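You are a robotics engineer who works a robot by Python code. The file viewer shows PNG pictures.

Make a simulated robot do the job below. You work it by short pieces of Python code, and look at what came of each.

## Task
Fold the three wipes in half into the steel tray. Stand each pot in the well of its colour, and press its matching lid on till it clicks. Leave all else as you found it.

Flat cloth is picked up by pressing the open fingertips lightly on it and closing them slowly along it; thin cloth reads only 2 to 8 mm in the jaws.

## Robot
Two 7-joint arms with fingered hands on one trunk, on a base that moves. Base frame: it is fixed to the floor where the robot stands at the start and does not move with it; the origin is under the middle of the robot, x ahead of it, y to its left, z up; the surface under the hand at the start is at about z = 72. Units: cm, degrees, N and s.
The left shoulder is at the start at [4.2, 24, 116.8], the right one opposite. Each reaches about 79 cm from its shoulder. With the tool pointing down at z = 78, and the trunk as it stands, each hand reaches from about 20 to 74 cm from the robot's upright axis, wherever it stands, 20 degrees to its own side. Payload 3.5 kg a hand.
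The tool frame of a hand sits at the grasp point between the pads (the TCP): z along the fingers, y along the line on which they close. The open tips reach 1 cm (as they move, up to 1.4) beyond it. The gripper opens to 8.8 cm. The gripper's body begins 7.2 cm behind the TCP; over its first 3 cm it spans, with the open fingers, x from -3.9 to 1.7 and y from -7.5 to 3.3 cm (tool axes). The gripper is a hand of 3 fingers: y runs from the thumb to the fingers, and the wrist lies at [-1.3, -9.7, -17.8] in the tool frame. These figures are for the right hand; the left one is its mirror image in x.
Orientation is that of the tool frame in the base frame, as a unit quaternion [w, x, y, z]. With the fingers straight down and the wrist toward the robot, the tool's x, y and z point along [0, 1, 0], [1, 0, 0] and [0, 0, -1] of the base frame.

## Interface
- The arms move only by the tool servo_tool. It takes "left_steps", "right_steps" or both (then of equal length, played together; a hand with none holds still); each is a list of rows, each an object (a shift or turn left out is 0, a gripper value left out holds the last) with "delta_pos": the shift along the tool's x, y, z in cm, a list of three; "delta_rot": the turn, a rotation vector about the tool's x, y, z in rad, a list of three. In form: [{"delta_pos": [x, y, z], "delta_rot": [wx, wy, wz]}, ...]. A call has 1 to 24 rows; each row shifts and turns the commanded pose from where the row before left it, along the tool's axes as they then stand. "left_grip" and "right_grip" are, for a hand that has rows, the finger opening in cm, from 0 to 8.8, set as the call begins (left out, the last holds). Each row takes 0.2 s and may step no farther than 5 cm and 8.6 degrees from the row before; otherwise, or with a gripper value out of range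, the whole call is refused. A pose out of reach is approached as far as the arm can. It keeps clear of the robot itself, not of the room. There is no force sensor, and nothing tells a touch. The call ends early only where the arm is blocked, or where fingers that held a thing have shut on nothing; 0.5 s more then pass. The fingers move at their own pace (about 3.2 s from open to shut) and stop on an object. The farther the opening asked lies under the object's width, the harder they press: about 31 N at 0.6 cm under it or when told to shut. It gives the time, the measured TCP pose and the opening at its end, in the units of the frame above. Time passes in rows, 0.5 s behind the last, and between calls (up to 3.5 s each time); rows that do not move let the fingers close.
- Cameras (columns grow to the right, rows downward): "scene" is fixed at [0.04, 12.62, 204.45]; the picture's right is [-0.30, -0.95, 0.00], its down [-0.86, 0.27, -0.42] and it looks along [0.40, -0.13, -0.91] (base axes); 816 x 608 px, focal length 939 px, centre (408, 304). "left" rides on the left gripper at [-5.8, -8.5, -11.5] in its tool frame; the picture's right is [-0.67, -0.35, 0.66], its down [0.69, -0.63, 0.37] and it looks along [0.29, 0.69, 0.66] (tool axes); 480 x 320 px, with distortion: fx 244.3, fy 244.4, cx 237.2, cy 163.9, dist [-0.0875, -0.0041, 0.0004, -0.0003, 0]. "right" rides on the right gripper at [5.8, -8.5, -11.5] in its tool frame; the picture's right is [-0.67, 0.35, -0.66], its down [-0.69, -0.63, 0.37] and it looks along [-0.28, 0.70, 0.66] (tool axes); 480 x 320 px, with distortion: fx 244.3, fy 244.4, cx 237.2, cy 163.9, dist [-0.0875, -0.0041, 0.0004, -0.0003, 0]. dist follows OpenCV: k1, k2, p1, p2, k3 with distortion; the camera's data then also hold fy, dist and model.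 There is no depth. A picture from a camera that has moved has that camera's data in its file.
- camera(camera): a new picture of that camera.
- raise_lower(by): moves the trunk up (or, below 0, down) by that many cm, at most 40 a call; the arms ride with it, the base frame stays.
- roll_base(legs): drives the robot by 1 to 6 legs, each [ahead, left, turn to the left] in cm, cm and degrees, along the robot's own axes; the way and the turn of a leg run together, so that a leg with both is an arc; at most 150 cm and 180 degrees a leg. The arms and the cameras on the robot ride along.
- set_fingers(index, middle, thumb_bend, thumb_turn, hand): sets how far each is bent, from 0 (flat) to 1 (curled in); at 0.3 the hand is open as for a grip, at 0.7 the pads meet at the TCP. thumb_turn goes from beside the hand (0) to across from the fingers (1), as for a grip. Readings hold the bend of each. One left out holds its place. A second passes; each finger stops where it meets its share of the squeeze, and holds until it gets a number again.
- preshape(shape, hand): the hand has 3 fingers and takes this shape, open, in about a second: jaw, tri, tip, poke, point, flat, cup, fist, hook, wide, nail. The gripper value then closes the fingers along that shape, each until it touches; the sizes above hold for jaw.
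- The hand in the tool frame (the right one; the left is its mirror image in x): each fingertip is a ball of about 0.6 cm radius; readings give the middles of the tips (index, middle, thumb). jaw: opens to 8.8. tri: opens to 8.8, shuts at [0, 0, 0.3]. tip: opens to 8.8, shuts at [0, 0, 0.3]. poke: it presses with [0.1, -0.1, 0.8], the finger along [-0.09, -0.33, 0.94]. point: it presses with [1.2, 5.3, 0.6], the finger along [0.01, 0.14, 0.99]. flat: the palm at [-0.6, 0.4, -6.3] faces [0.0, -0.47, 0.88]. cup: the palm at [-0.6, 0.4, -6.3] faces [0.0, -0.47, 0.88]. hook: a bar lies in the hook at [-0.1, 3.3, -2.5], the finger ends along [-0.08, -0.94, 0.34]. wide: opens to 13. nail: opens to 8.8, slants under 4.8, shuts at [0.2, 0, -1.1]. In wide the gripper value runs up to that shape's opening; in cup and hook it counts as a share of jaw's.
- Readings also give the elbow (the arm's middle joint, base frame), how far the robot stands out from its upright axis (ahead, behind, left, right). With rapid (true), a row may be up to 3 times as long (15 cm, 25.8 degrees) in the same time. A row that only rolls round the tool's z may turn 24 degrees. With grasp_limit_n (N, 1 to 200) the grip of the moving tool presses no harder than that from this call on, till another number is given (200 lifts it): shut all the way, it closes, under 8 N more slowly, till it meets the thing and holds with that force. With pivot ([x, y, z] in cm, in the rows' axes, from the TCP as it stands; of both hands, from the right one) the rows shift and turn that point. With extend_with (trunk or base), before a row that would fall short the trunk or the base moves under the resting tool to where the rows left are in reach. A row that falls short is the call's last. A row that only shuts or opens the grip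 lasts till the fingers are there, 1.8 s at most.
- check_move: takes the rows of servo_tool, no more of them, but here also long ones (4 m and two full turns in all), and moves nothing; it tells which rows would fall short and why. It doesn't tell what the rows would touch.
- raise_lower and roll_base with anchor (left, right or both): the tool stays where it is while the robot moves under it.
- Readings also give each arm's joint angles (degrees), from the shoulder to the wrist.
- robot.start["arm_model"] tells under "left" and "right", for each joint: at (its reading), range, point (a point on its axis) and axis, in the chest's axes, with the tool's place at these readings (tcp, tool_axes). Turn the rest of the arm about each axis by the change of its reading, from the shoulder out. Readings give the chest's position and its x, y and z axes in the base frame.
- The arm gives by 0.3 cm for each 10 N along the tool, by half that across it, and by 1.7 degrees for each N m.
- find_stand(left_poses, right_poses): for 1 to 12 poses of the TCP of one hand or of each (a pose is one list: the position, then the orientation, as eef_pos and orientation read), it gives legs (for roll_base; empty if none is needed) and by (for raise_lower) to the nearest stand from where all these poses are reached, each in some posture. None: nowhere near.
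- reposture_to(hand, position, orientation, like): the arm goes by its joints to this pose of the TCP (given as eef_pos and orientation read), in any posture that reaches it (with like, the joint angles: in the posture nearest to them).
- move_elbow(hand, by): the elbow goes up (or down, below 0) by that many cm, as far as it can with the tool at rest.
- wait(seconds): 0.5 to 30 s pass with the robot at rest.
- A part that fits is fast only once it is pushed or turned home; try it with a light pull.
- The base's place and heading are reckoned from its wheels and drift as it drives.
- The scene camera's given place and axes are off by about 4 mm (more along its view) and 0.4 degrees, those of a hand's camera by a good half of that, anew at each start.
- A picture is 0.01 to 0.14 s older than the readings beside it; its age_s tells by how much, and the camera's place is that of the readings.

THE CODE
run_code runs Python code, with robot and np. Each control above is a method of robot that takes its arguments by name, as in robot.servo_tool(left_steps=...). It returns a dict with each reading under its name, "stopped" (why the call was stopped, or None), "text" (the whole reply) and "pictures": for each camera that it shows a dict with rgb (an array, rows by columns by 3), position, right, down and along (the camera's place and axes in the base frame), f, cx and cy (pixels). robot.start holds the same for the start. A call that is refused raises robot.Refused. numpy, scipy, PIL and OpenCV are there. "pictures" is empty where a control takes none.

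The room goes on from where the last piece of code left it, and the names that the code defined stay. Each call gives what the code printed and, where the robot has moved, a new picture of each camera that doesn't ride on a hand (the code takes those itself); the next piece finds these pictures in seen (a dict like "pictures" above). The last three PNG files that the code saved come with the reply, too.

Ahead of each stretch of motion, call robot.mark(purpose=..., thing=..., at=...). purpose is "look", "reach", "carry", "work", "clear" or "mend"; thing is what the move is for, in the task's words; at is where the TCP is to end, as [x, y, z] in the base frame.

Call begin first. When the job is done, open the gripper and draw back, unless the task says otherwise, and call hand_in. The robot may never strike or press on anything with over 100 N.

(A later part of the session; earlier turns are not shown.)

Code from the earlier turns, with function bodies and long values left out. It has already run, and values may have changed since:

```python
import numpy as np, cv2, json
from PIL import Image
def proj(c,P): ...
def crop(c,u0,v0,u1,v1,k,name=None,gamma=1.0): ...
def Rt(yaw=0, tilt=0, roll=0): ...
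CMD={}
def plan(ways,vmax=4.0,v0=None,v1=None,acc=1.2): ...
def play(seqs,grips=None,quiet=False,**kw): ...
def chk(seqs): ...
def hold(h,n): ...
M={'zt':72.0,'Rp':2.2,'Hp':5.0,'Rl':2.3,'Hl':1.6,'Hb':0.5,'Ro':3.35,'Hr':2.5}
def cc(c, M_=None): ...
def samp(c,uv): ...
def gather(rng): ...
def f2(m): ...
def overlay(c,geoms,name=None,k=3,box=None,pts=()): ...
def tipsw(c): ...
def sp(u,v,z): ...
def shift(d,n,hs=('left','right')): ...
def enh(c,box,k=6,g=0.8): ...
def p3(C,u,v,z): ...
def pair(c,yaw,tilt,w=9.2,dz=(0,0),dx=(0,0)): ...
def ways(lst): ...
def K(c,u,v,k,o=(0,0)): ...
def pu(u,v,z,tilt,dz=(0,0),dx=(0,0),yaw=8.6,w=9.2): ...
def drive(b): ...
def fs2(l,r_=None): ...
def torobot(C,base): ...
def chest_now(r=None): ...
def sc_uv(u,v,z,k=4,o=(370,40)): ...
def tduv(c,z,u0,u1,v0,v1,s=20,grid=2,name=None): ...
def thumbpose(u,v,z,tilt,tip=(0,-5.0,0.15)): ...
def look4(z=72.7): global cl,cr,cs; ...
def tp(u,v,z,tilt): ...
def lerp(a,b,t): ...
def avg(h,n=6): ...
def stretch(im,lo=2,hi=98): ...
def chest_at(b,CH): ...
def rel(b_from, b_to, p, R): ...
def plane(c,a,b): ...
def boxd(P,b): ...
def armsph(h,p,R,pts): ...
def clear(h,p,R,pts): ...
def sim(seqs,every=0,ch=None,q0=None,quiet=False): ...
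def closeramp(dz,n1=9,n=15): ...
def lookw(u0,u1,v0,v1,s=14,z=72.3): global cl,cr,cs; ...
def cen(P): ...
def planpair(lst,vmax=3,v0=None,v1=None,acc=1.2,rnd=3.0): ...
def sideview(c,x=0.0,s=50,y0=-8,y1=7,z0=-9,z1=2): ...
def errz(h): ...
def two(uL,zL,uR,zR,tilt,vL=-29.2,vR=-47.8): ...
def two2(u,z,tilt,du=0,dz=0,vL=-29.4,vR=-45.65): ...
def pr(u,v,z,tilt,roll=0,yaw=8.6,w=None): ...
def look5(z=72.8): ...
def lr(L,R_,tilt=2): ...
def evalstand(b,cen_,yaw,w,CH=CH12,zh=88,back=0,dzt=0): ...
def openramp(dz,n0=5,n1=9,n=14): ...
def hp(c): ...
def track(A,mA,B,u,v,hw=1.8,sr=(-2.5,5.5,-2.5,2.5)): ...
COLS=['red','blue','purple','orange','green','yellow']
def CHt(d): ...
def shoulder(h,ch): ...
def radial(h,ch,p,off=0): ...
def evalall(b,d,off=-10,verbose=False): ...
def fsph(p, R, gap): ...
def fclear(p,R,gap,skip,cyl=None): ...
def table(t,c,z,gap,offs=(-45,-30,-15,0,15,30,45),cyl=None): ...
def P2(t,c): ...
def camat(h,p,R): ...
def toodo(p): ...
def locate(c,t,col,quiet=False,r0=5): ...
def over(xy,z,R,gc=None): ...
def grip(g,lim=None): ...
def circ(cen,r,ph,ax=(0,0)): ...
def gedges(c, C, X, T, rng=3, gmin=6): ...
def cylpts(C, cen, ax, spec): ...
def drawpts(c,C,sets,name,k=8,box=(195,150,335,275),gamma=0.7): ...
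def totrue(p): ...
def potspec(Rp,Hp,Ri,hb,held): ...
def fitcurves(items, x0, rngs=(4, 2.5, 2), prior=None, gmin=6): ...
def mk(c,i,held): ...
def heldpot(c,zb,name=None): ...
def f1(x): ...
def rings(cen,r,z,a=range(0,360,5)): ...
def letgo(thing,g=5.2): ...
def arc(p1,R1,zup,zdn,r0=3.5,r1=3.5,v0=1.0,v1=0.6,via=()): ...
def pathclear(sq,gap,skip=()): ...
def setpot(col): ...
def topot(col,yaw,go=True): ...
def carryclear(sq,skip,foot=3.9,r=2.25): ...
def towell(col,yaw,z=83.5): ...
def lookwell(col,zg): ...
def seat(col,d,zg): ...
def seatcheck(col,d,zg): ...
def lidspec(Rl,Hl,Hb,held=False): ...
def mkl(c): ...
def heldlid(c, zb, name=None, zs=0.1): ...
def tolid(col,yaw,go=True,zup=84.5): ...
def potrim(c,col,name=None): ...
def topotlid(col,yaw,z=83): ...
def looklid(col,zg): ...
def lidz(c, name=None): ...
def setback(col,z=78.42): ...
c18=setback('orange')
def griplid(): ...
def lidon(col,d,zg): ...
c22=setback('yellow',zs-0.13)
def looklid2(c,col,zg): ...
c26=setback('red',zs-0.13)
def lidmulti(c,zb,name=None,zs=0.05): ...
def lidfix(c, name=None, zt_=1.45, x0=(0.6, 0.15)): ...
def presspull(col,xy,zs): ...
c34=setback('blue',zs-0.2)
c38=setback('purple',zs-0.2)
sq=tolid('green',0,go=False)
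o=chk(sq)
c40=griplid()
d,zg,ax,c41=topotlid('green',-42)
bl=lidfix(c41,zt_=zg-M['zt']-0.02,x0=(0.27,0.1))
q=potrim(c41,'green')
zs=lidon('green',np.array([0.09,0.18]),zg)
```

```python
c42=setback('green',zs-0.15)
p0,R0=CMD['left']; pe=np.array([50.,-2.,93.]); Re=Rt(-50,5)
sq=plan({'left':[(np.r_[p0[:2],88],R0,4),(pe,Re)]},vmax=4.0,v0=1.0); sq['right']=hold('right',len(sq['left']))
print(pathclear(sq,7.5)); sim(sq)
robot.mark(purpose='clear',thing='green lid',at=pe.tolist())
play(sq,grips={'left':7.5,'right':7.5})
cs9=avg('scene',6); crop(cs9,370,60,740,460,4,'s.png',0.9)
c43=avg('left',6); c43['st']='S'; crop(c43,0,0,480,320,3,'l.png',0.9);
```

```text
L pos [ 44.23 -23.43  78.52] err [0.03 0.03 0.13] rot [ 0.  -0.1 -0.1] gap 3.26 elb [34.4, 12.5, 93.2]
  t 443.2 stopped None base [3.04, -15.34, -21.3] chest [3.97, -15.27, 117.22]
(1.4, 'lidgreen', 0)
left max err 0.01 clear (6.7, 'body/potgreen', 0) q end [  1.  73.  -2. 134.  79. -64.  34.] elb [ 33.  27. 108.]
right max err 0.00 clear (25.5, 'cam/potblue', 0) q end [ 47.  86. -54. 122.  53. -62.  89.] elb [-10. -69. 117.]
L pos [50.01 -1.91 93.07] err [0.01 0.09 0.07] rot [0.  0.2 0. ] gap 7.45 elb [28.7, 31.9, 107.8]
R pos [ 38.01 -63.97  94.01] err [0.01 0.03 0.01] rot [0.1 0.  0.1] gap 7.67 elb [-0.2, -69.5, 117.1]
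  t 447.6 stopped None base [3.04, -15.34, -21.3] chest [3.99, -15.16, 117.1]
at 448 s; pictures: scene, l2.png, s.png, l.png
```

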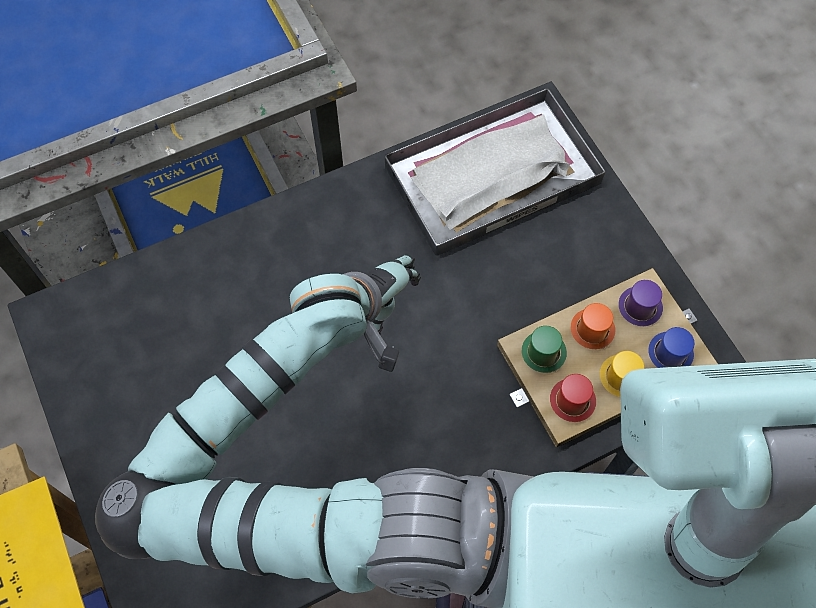

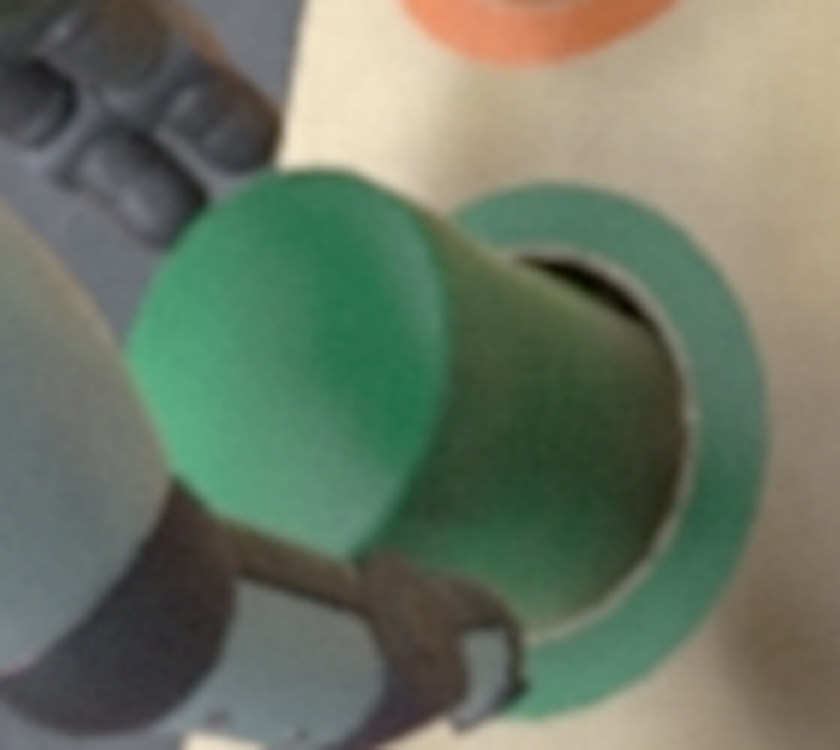

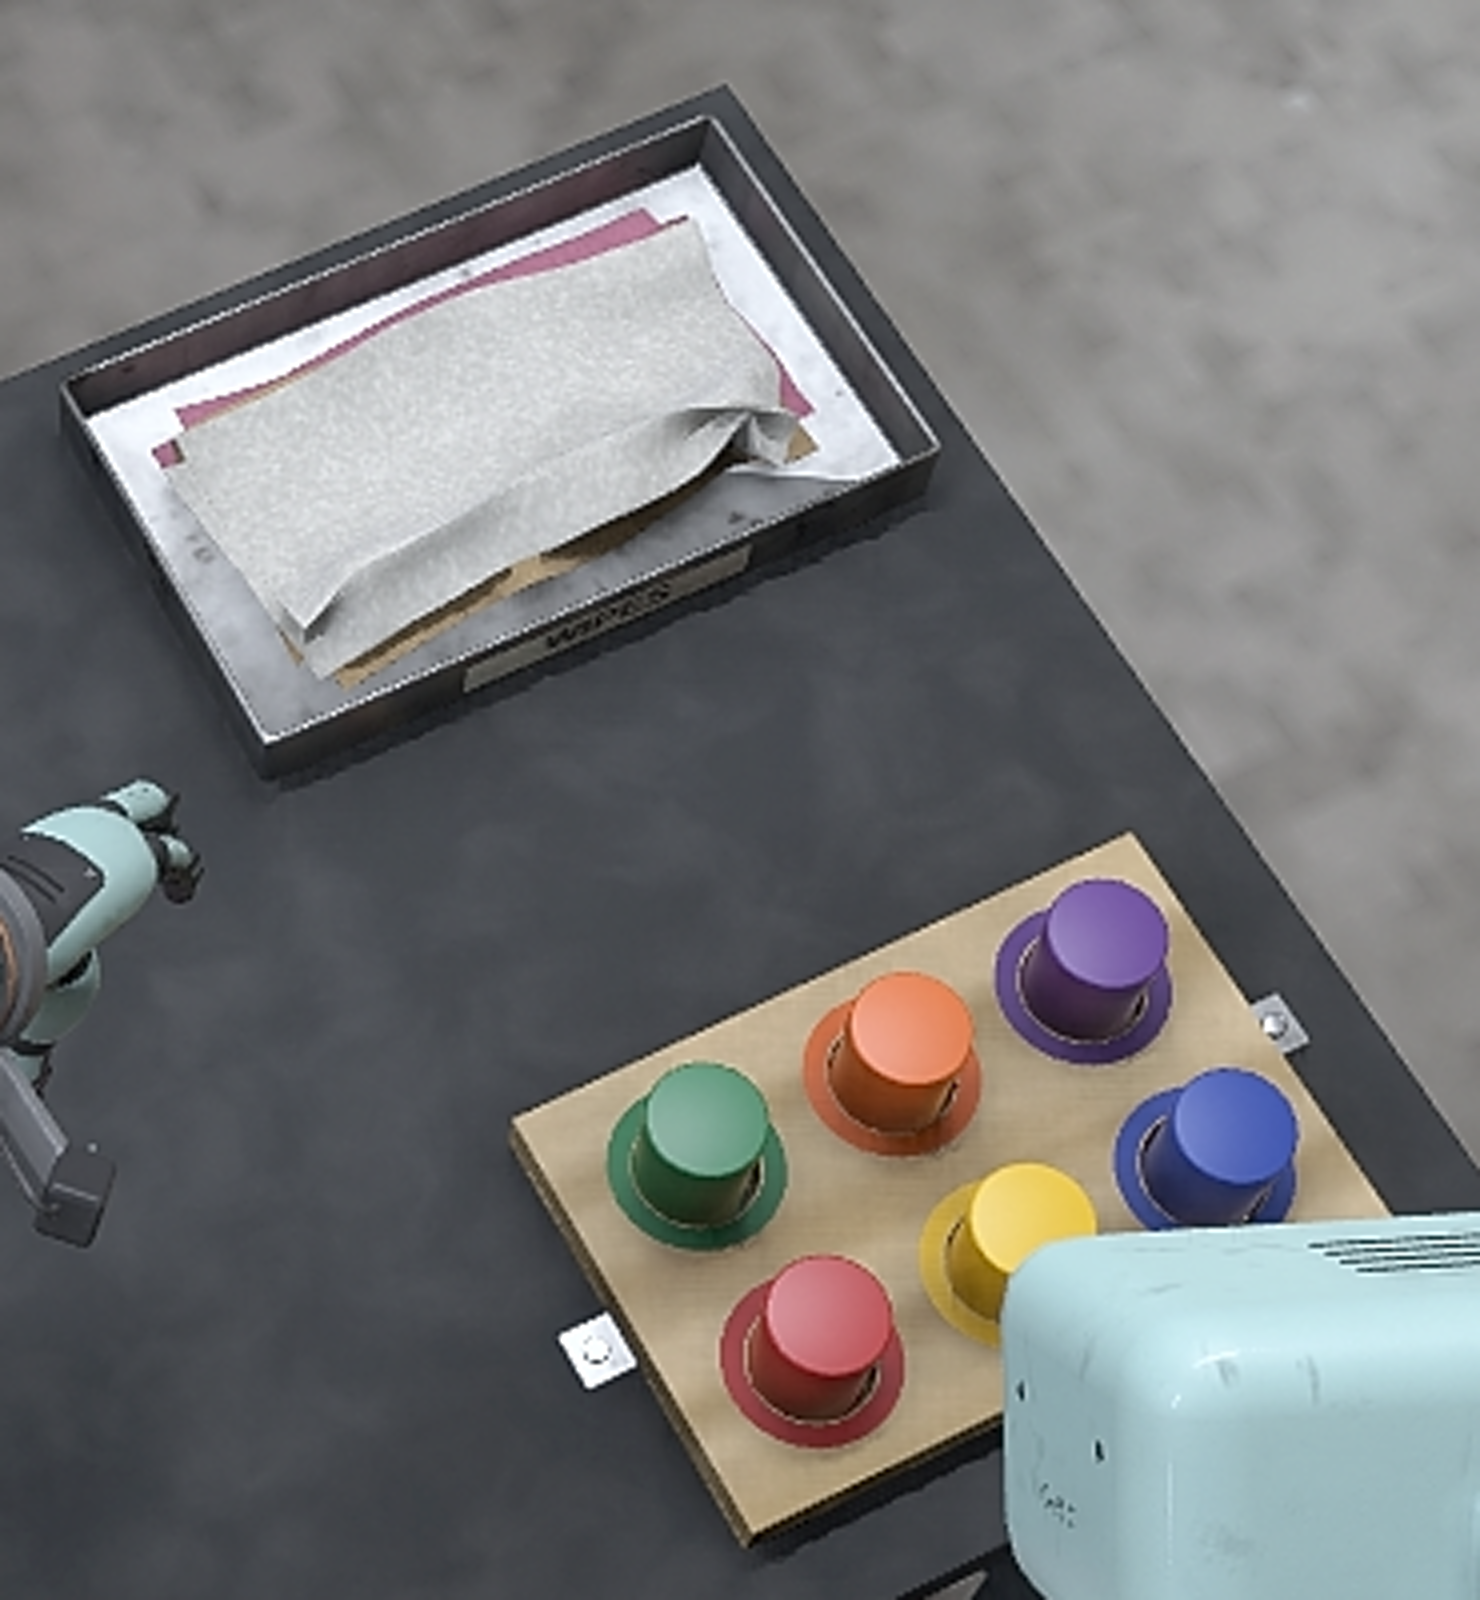

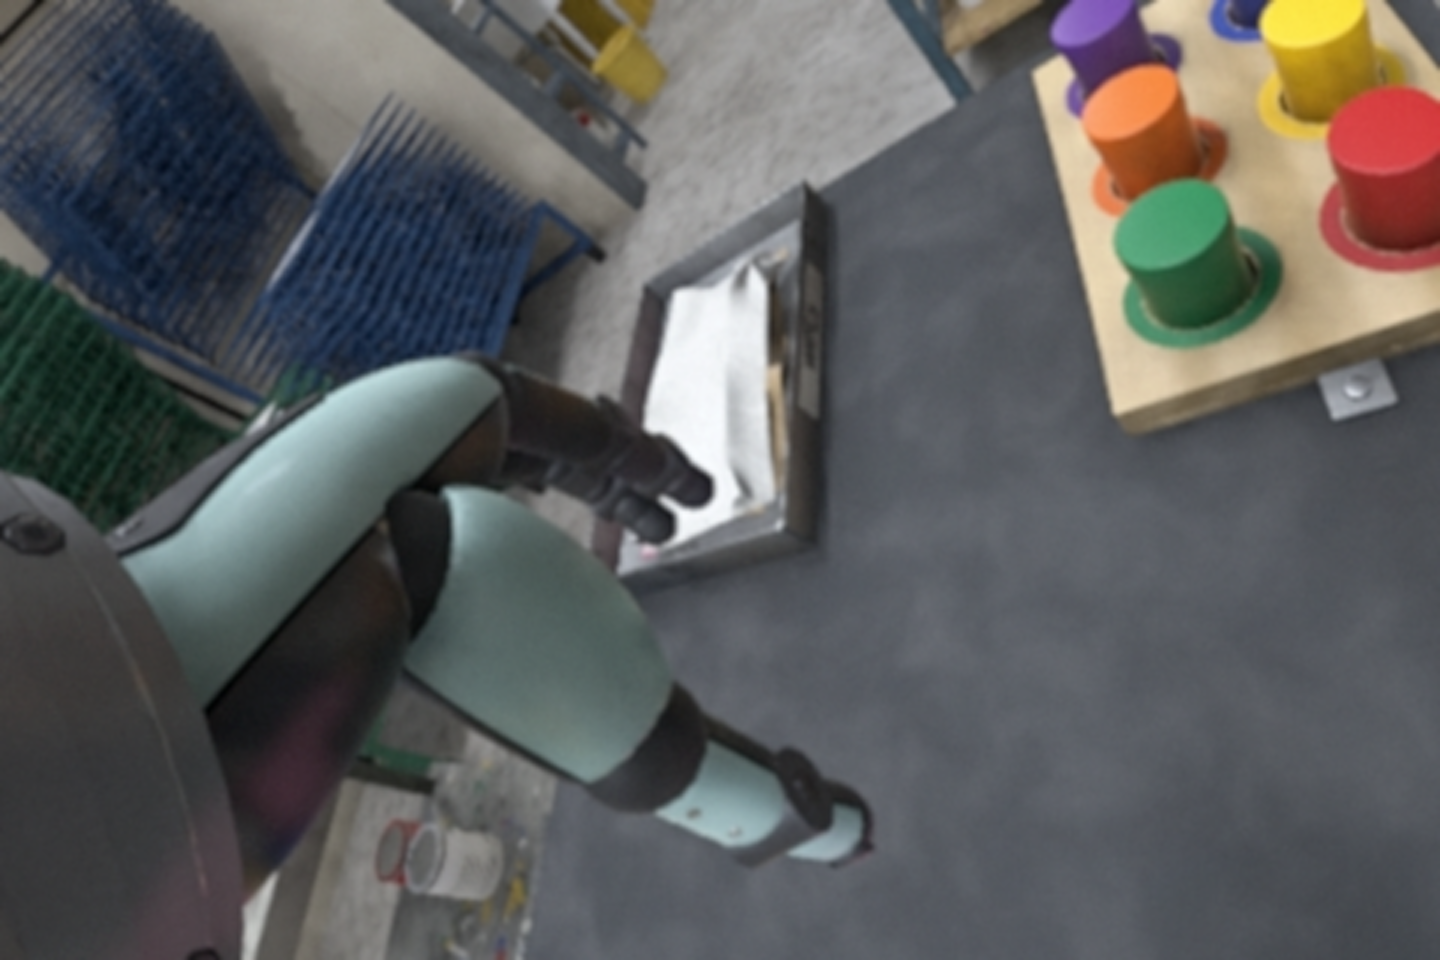

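```python
CL={'orange':c18,'yellow':c22,'red':c26,'blue':c34,'purple':c38,'green':c42}
for col in COLS:
    w=P2('well',col); items=[]
    for c,angs in ((cs9,range(0,360,8)),(CL[col],range(95,190,5))):
        C=cc(c); items.append((c,(lambda C,angs: lambda x: cylpts(C,np.array([w[0]+x[0],w[1]+x[1],x[2]]),(0,0),[('c',a,2.26,0) for a in angs]))(C,angs)))
    def ge(c,C,X,T,rng=3,gmin=6):
        uv=proj(C,X); t=proj(C,X+0.02*T)-uv; t/=np.linalg.norm(t,axis=1,keepdims=True); N=np.stack([t[:,1],-t[:,0]],-1)
        ts=np.arange(-rng-2.5,rng+2.51,0.25); pr=samp(c,uv[:,None]+ts[None,:,None]*N[:,None]); out=[]
        for j in range(len(X)):
            gr=np.linalg.norm(pr[j,4:]-pr[j,:-4],axis=1); tt=ts[2:-2]; k=np.argmax(np.where(np.abs(tt)<=rng,gr,0))
            if abs(tt[k])>rng-0.2 or gr[k]<gmin: continue
            ww=np.clip(gr[k-4:k+5]-0.5*gr[k],0,None); out.append((j,*(uv[j]+(ww*tt[k-4:k+5]).sum()/ww.sum()*N[j]),*N[j],gr[k]))
        return np.array(out).reshape(-1,6)
    g0=gedges; gedges=ge
    x,sd,r,Es=fitcurves(items,[0,0,78.75],rngs=(3,2,1.5)); gedges=g0
    print(col,'lid off the well',x[:2].round(2),'top z %.2f'%x[2],'(flush: about 78.8)',len(r))
a=robot.start['pictures']['scene']['rgb']; Image.fromarray(np.hstack([a,cs9['rgb']])).save('s.png')
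crop(c43,340,0,480,125,8,'l.png',0.8);
```

```text
red lid off the well [ 0.17 -0.08] top z 78.65 (flush: about 78.8) 58
blue lid off the well [0.01 0.04] top z 78.65 (flush: about 78.8) 60
purple lid off the well [0.07 0.03] top z 78.73 (flush: about 78.8) 64
orange lid off the well [0.01 0.05] top z 78.72 (flush: about 78.8) 61
green lid off the well [0.18 0.04] top z 78.68 (flush: about 78.8) 58
yellow lid off the well [0.01 0.13] top z 78.75 (flush: about 78.8) 51
at 448 s; pictures: s.png, l.png
```

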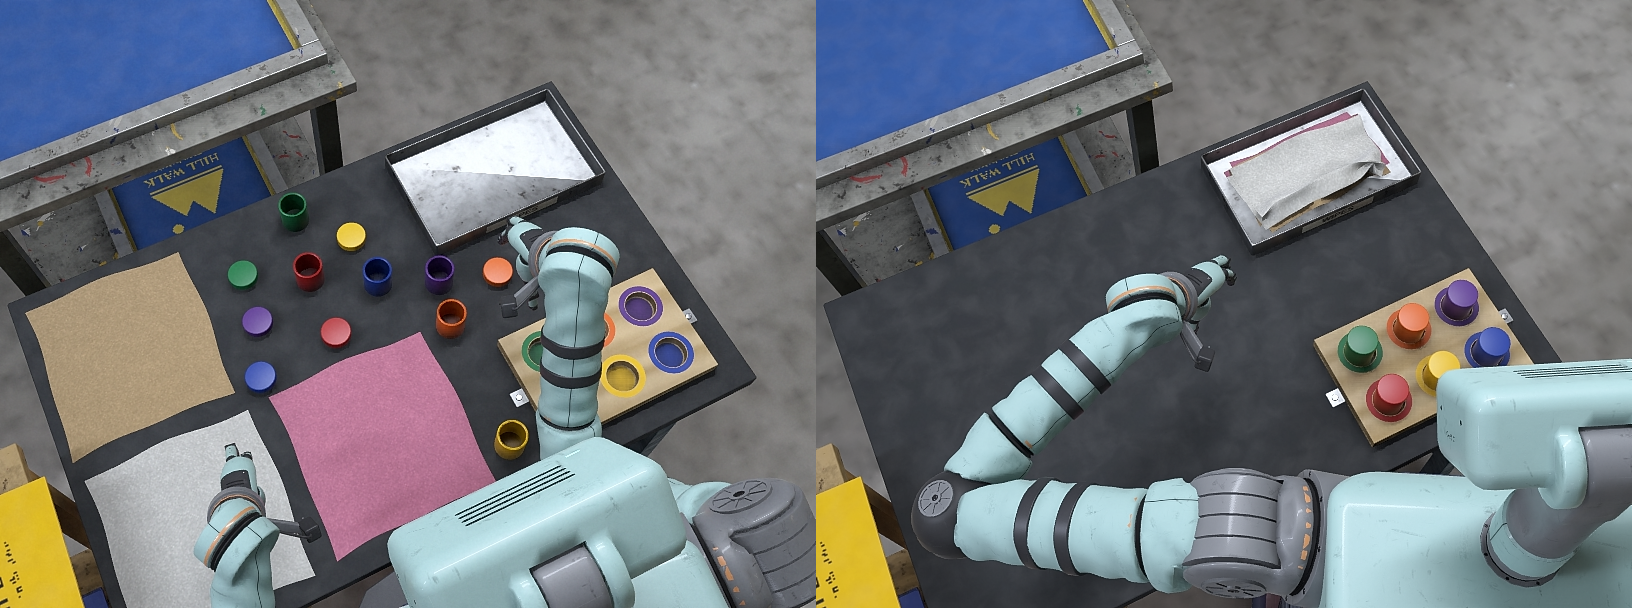

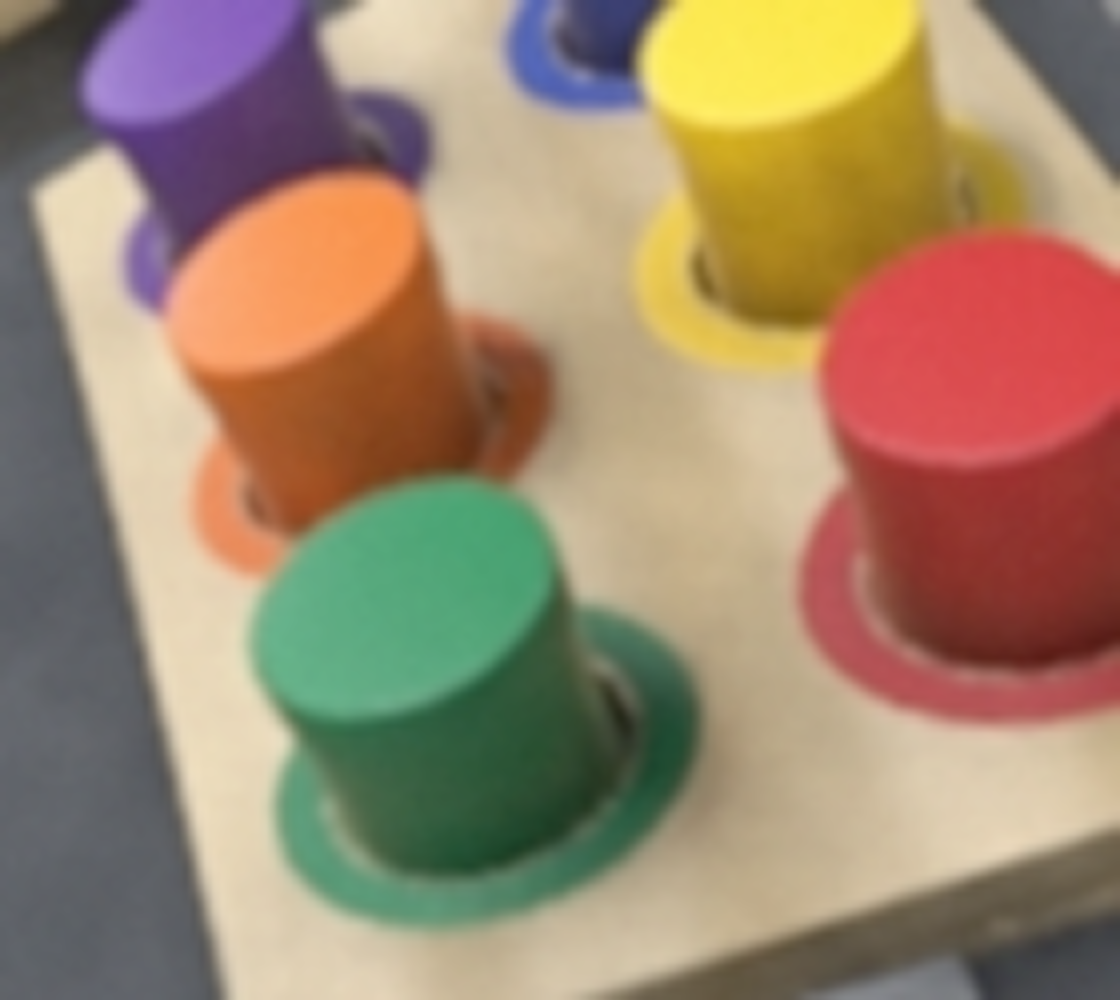

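Request:
hand_in()

```text
Handed in.
```

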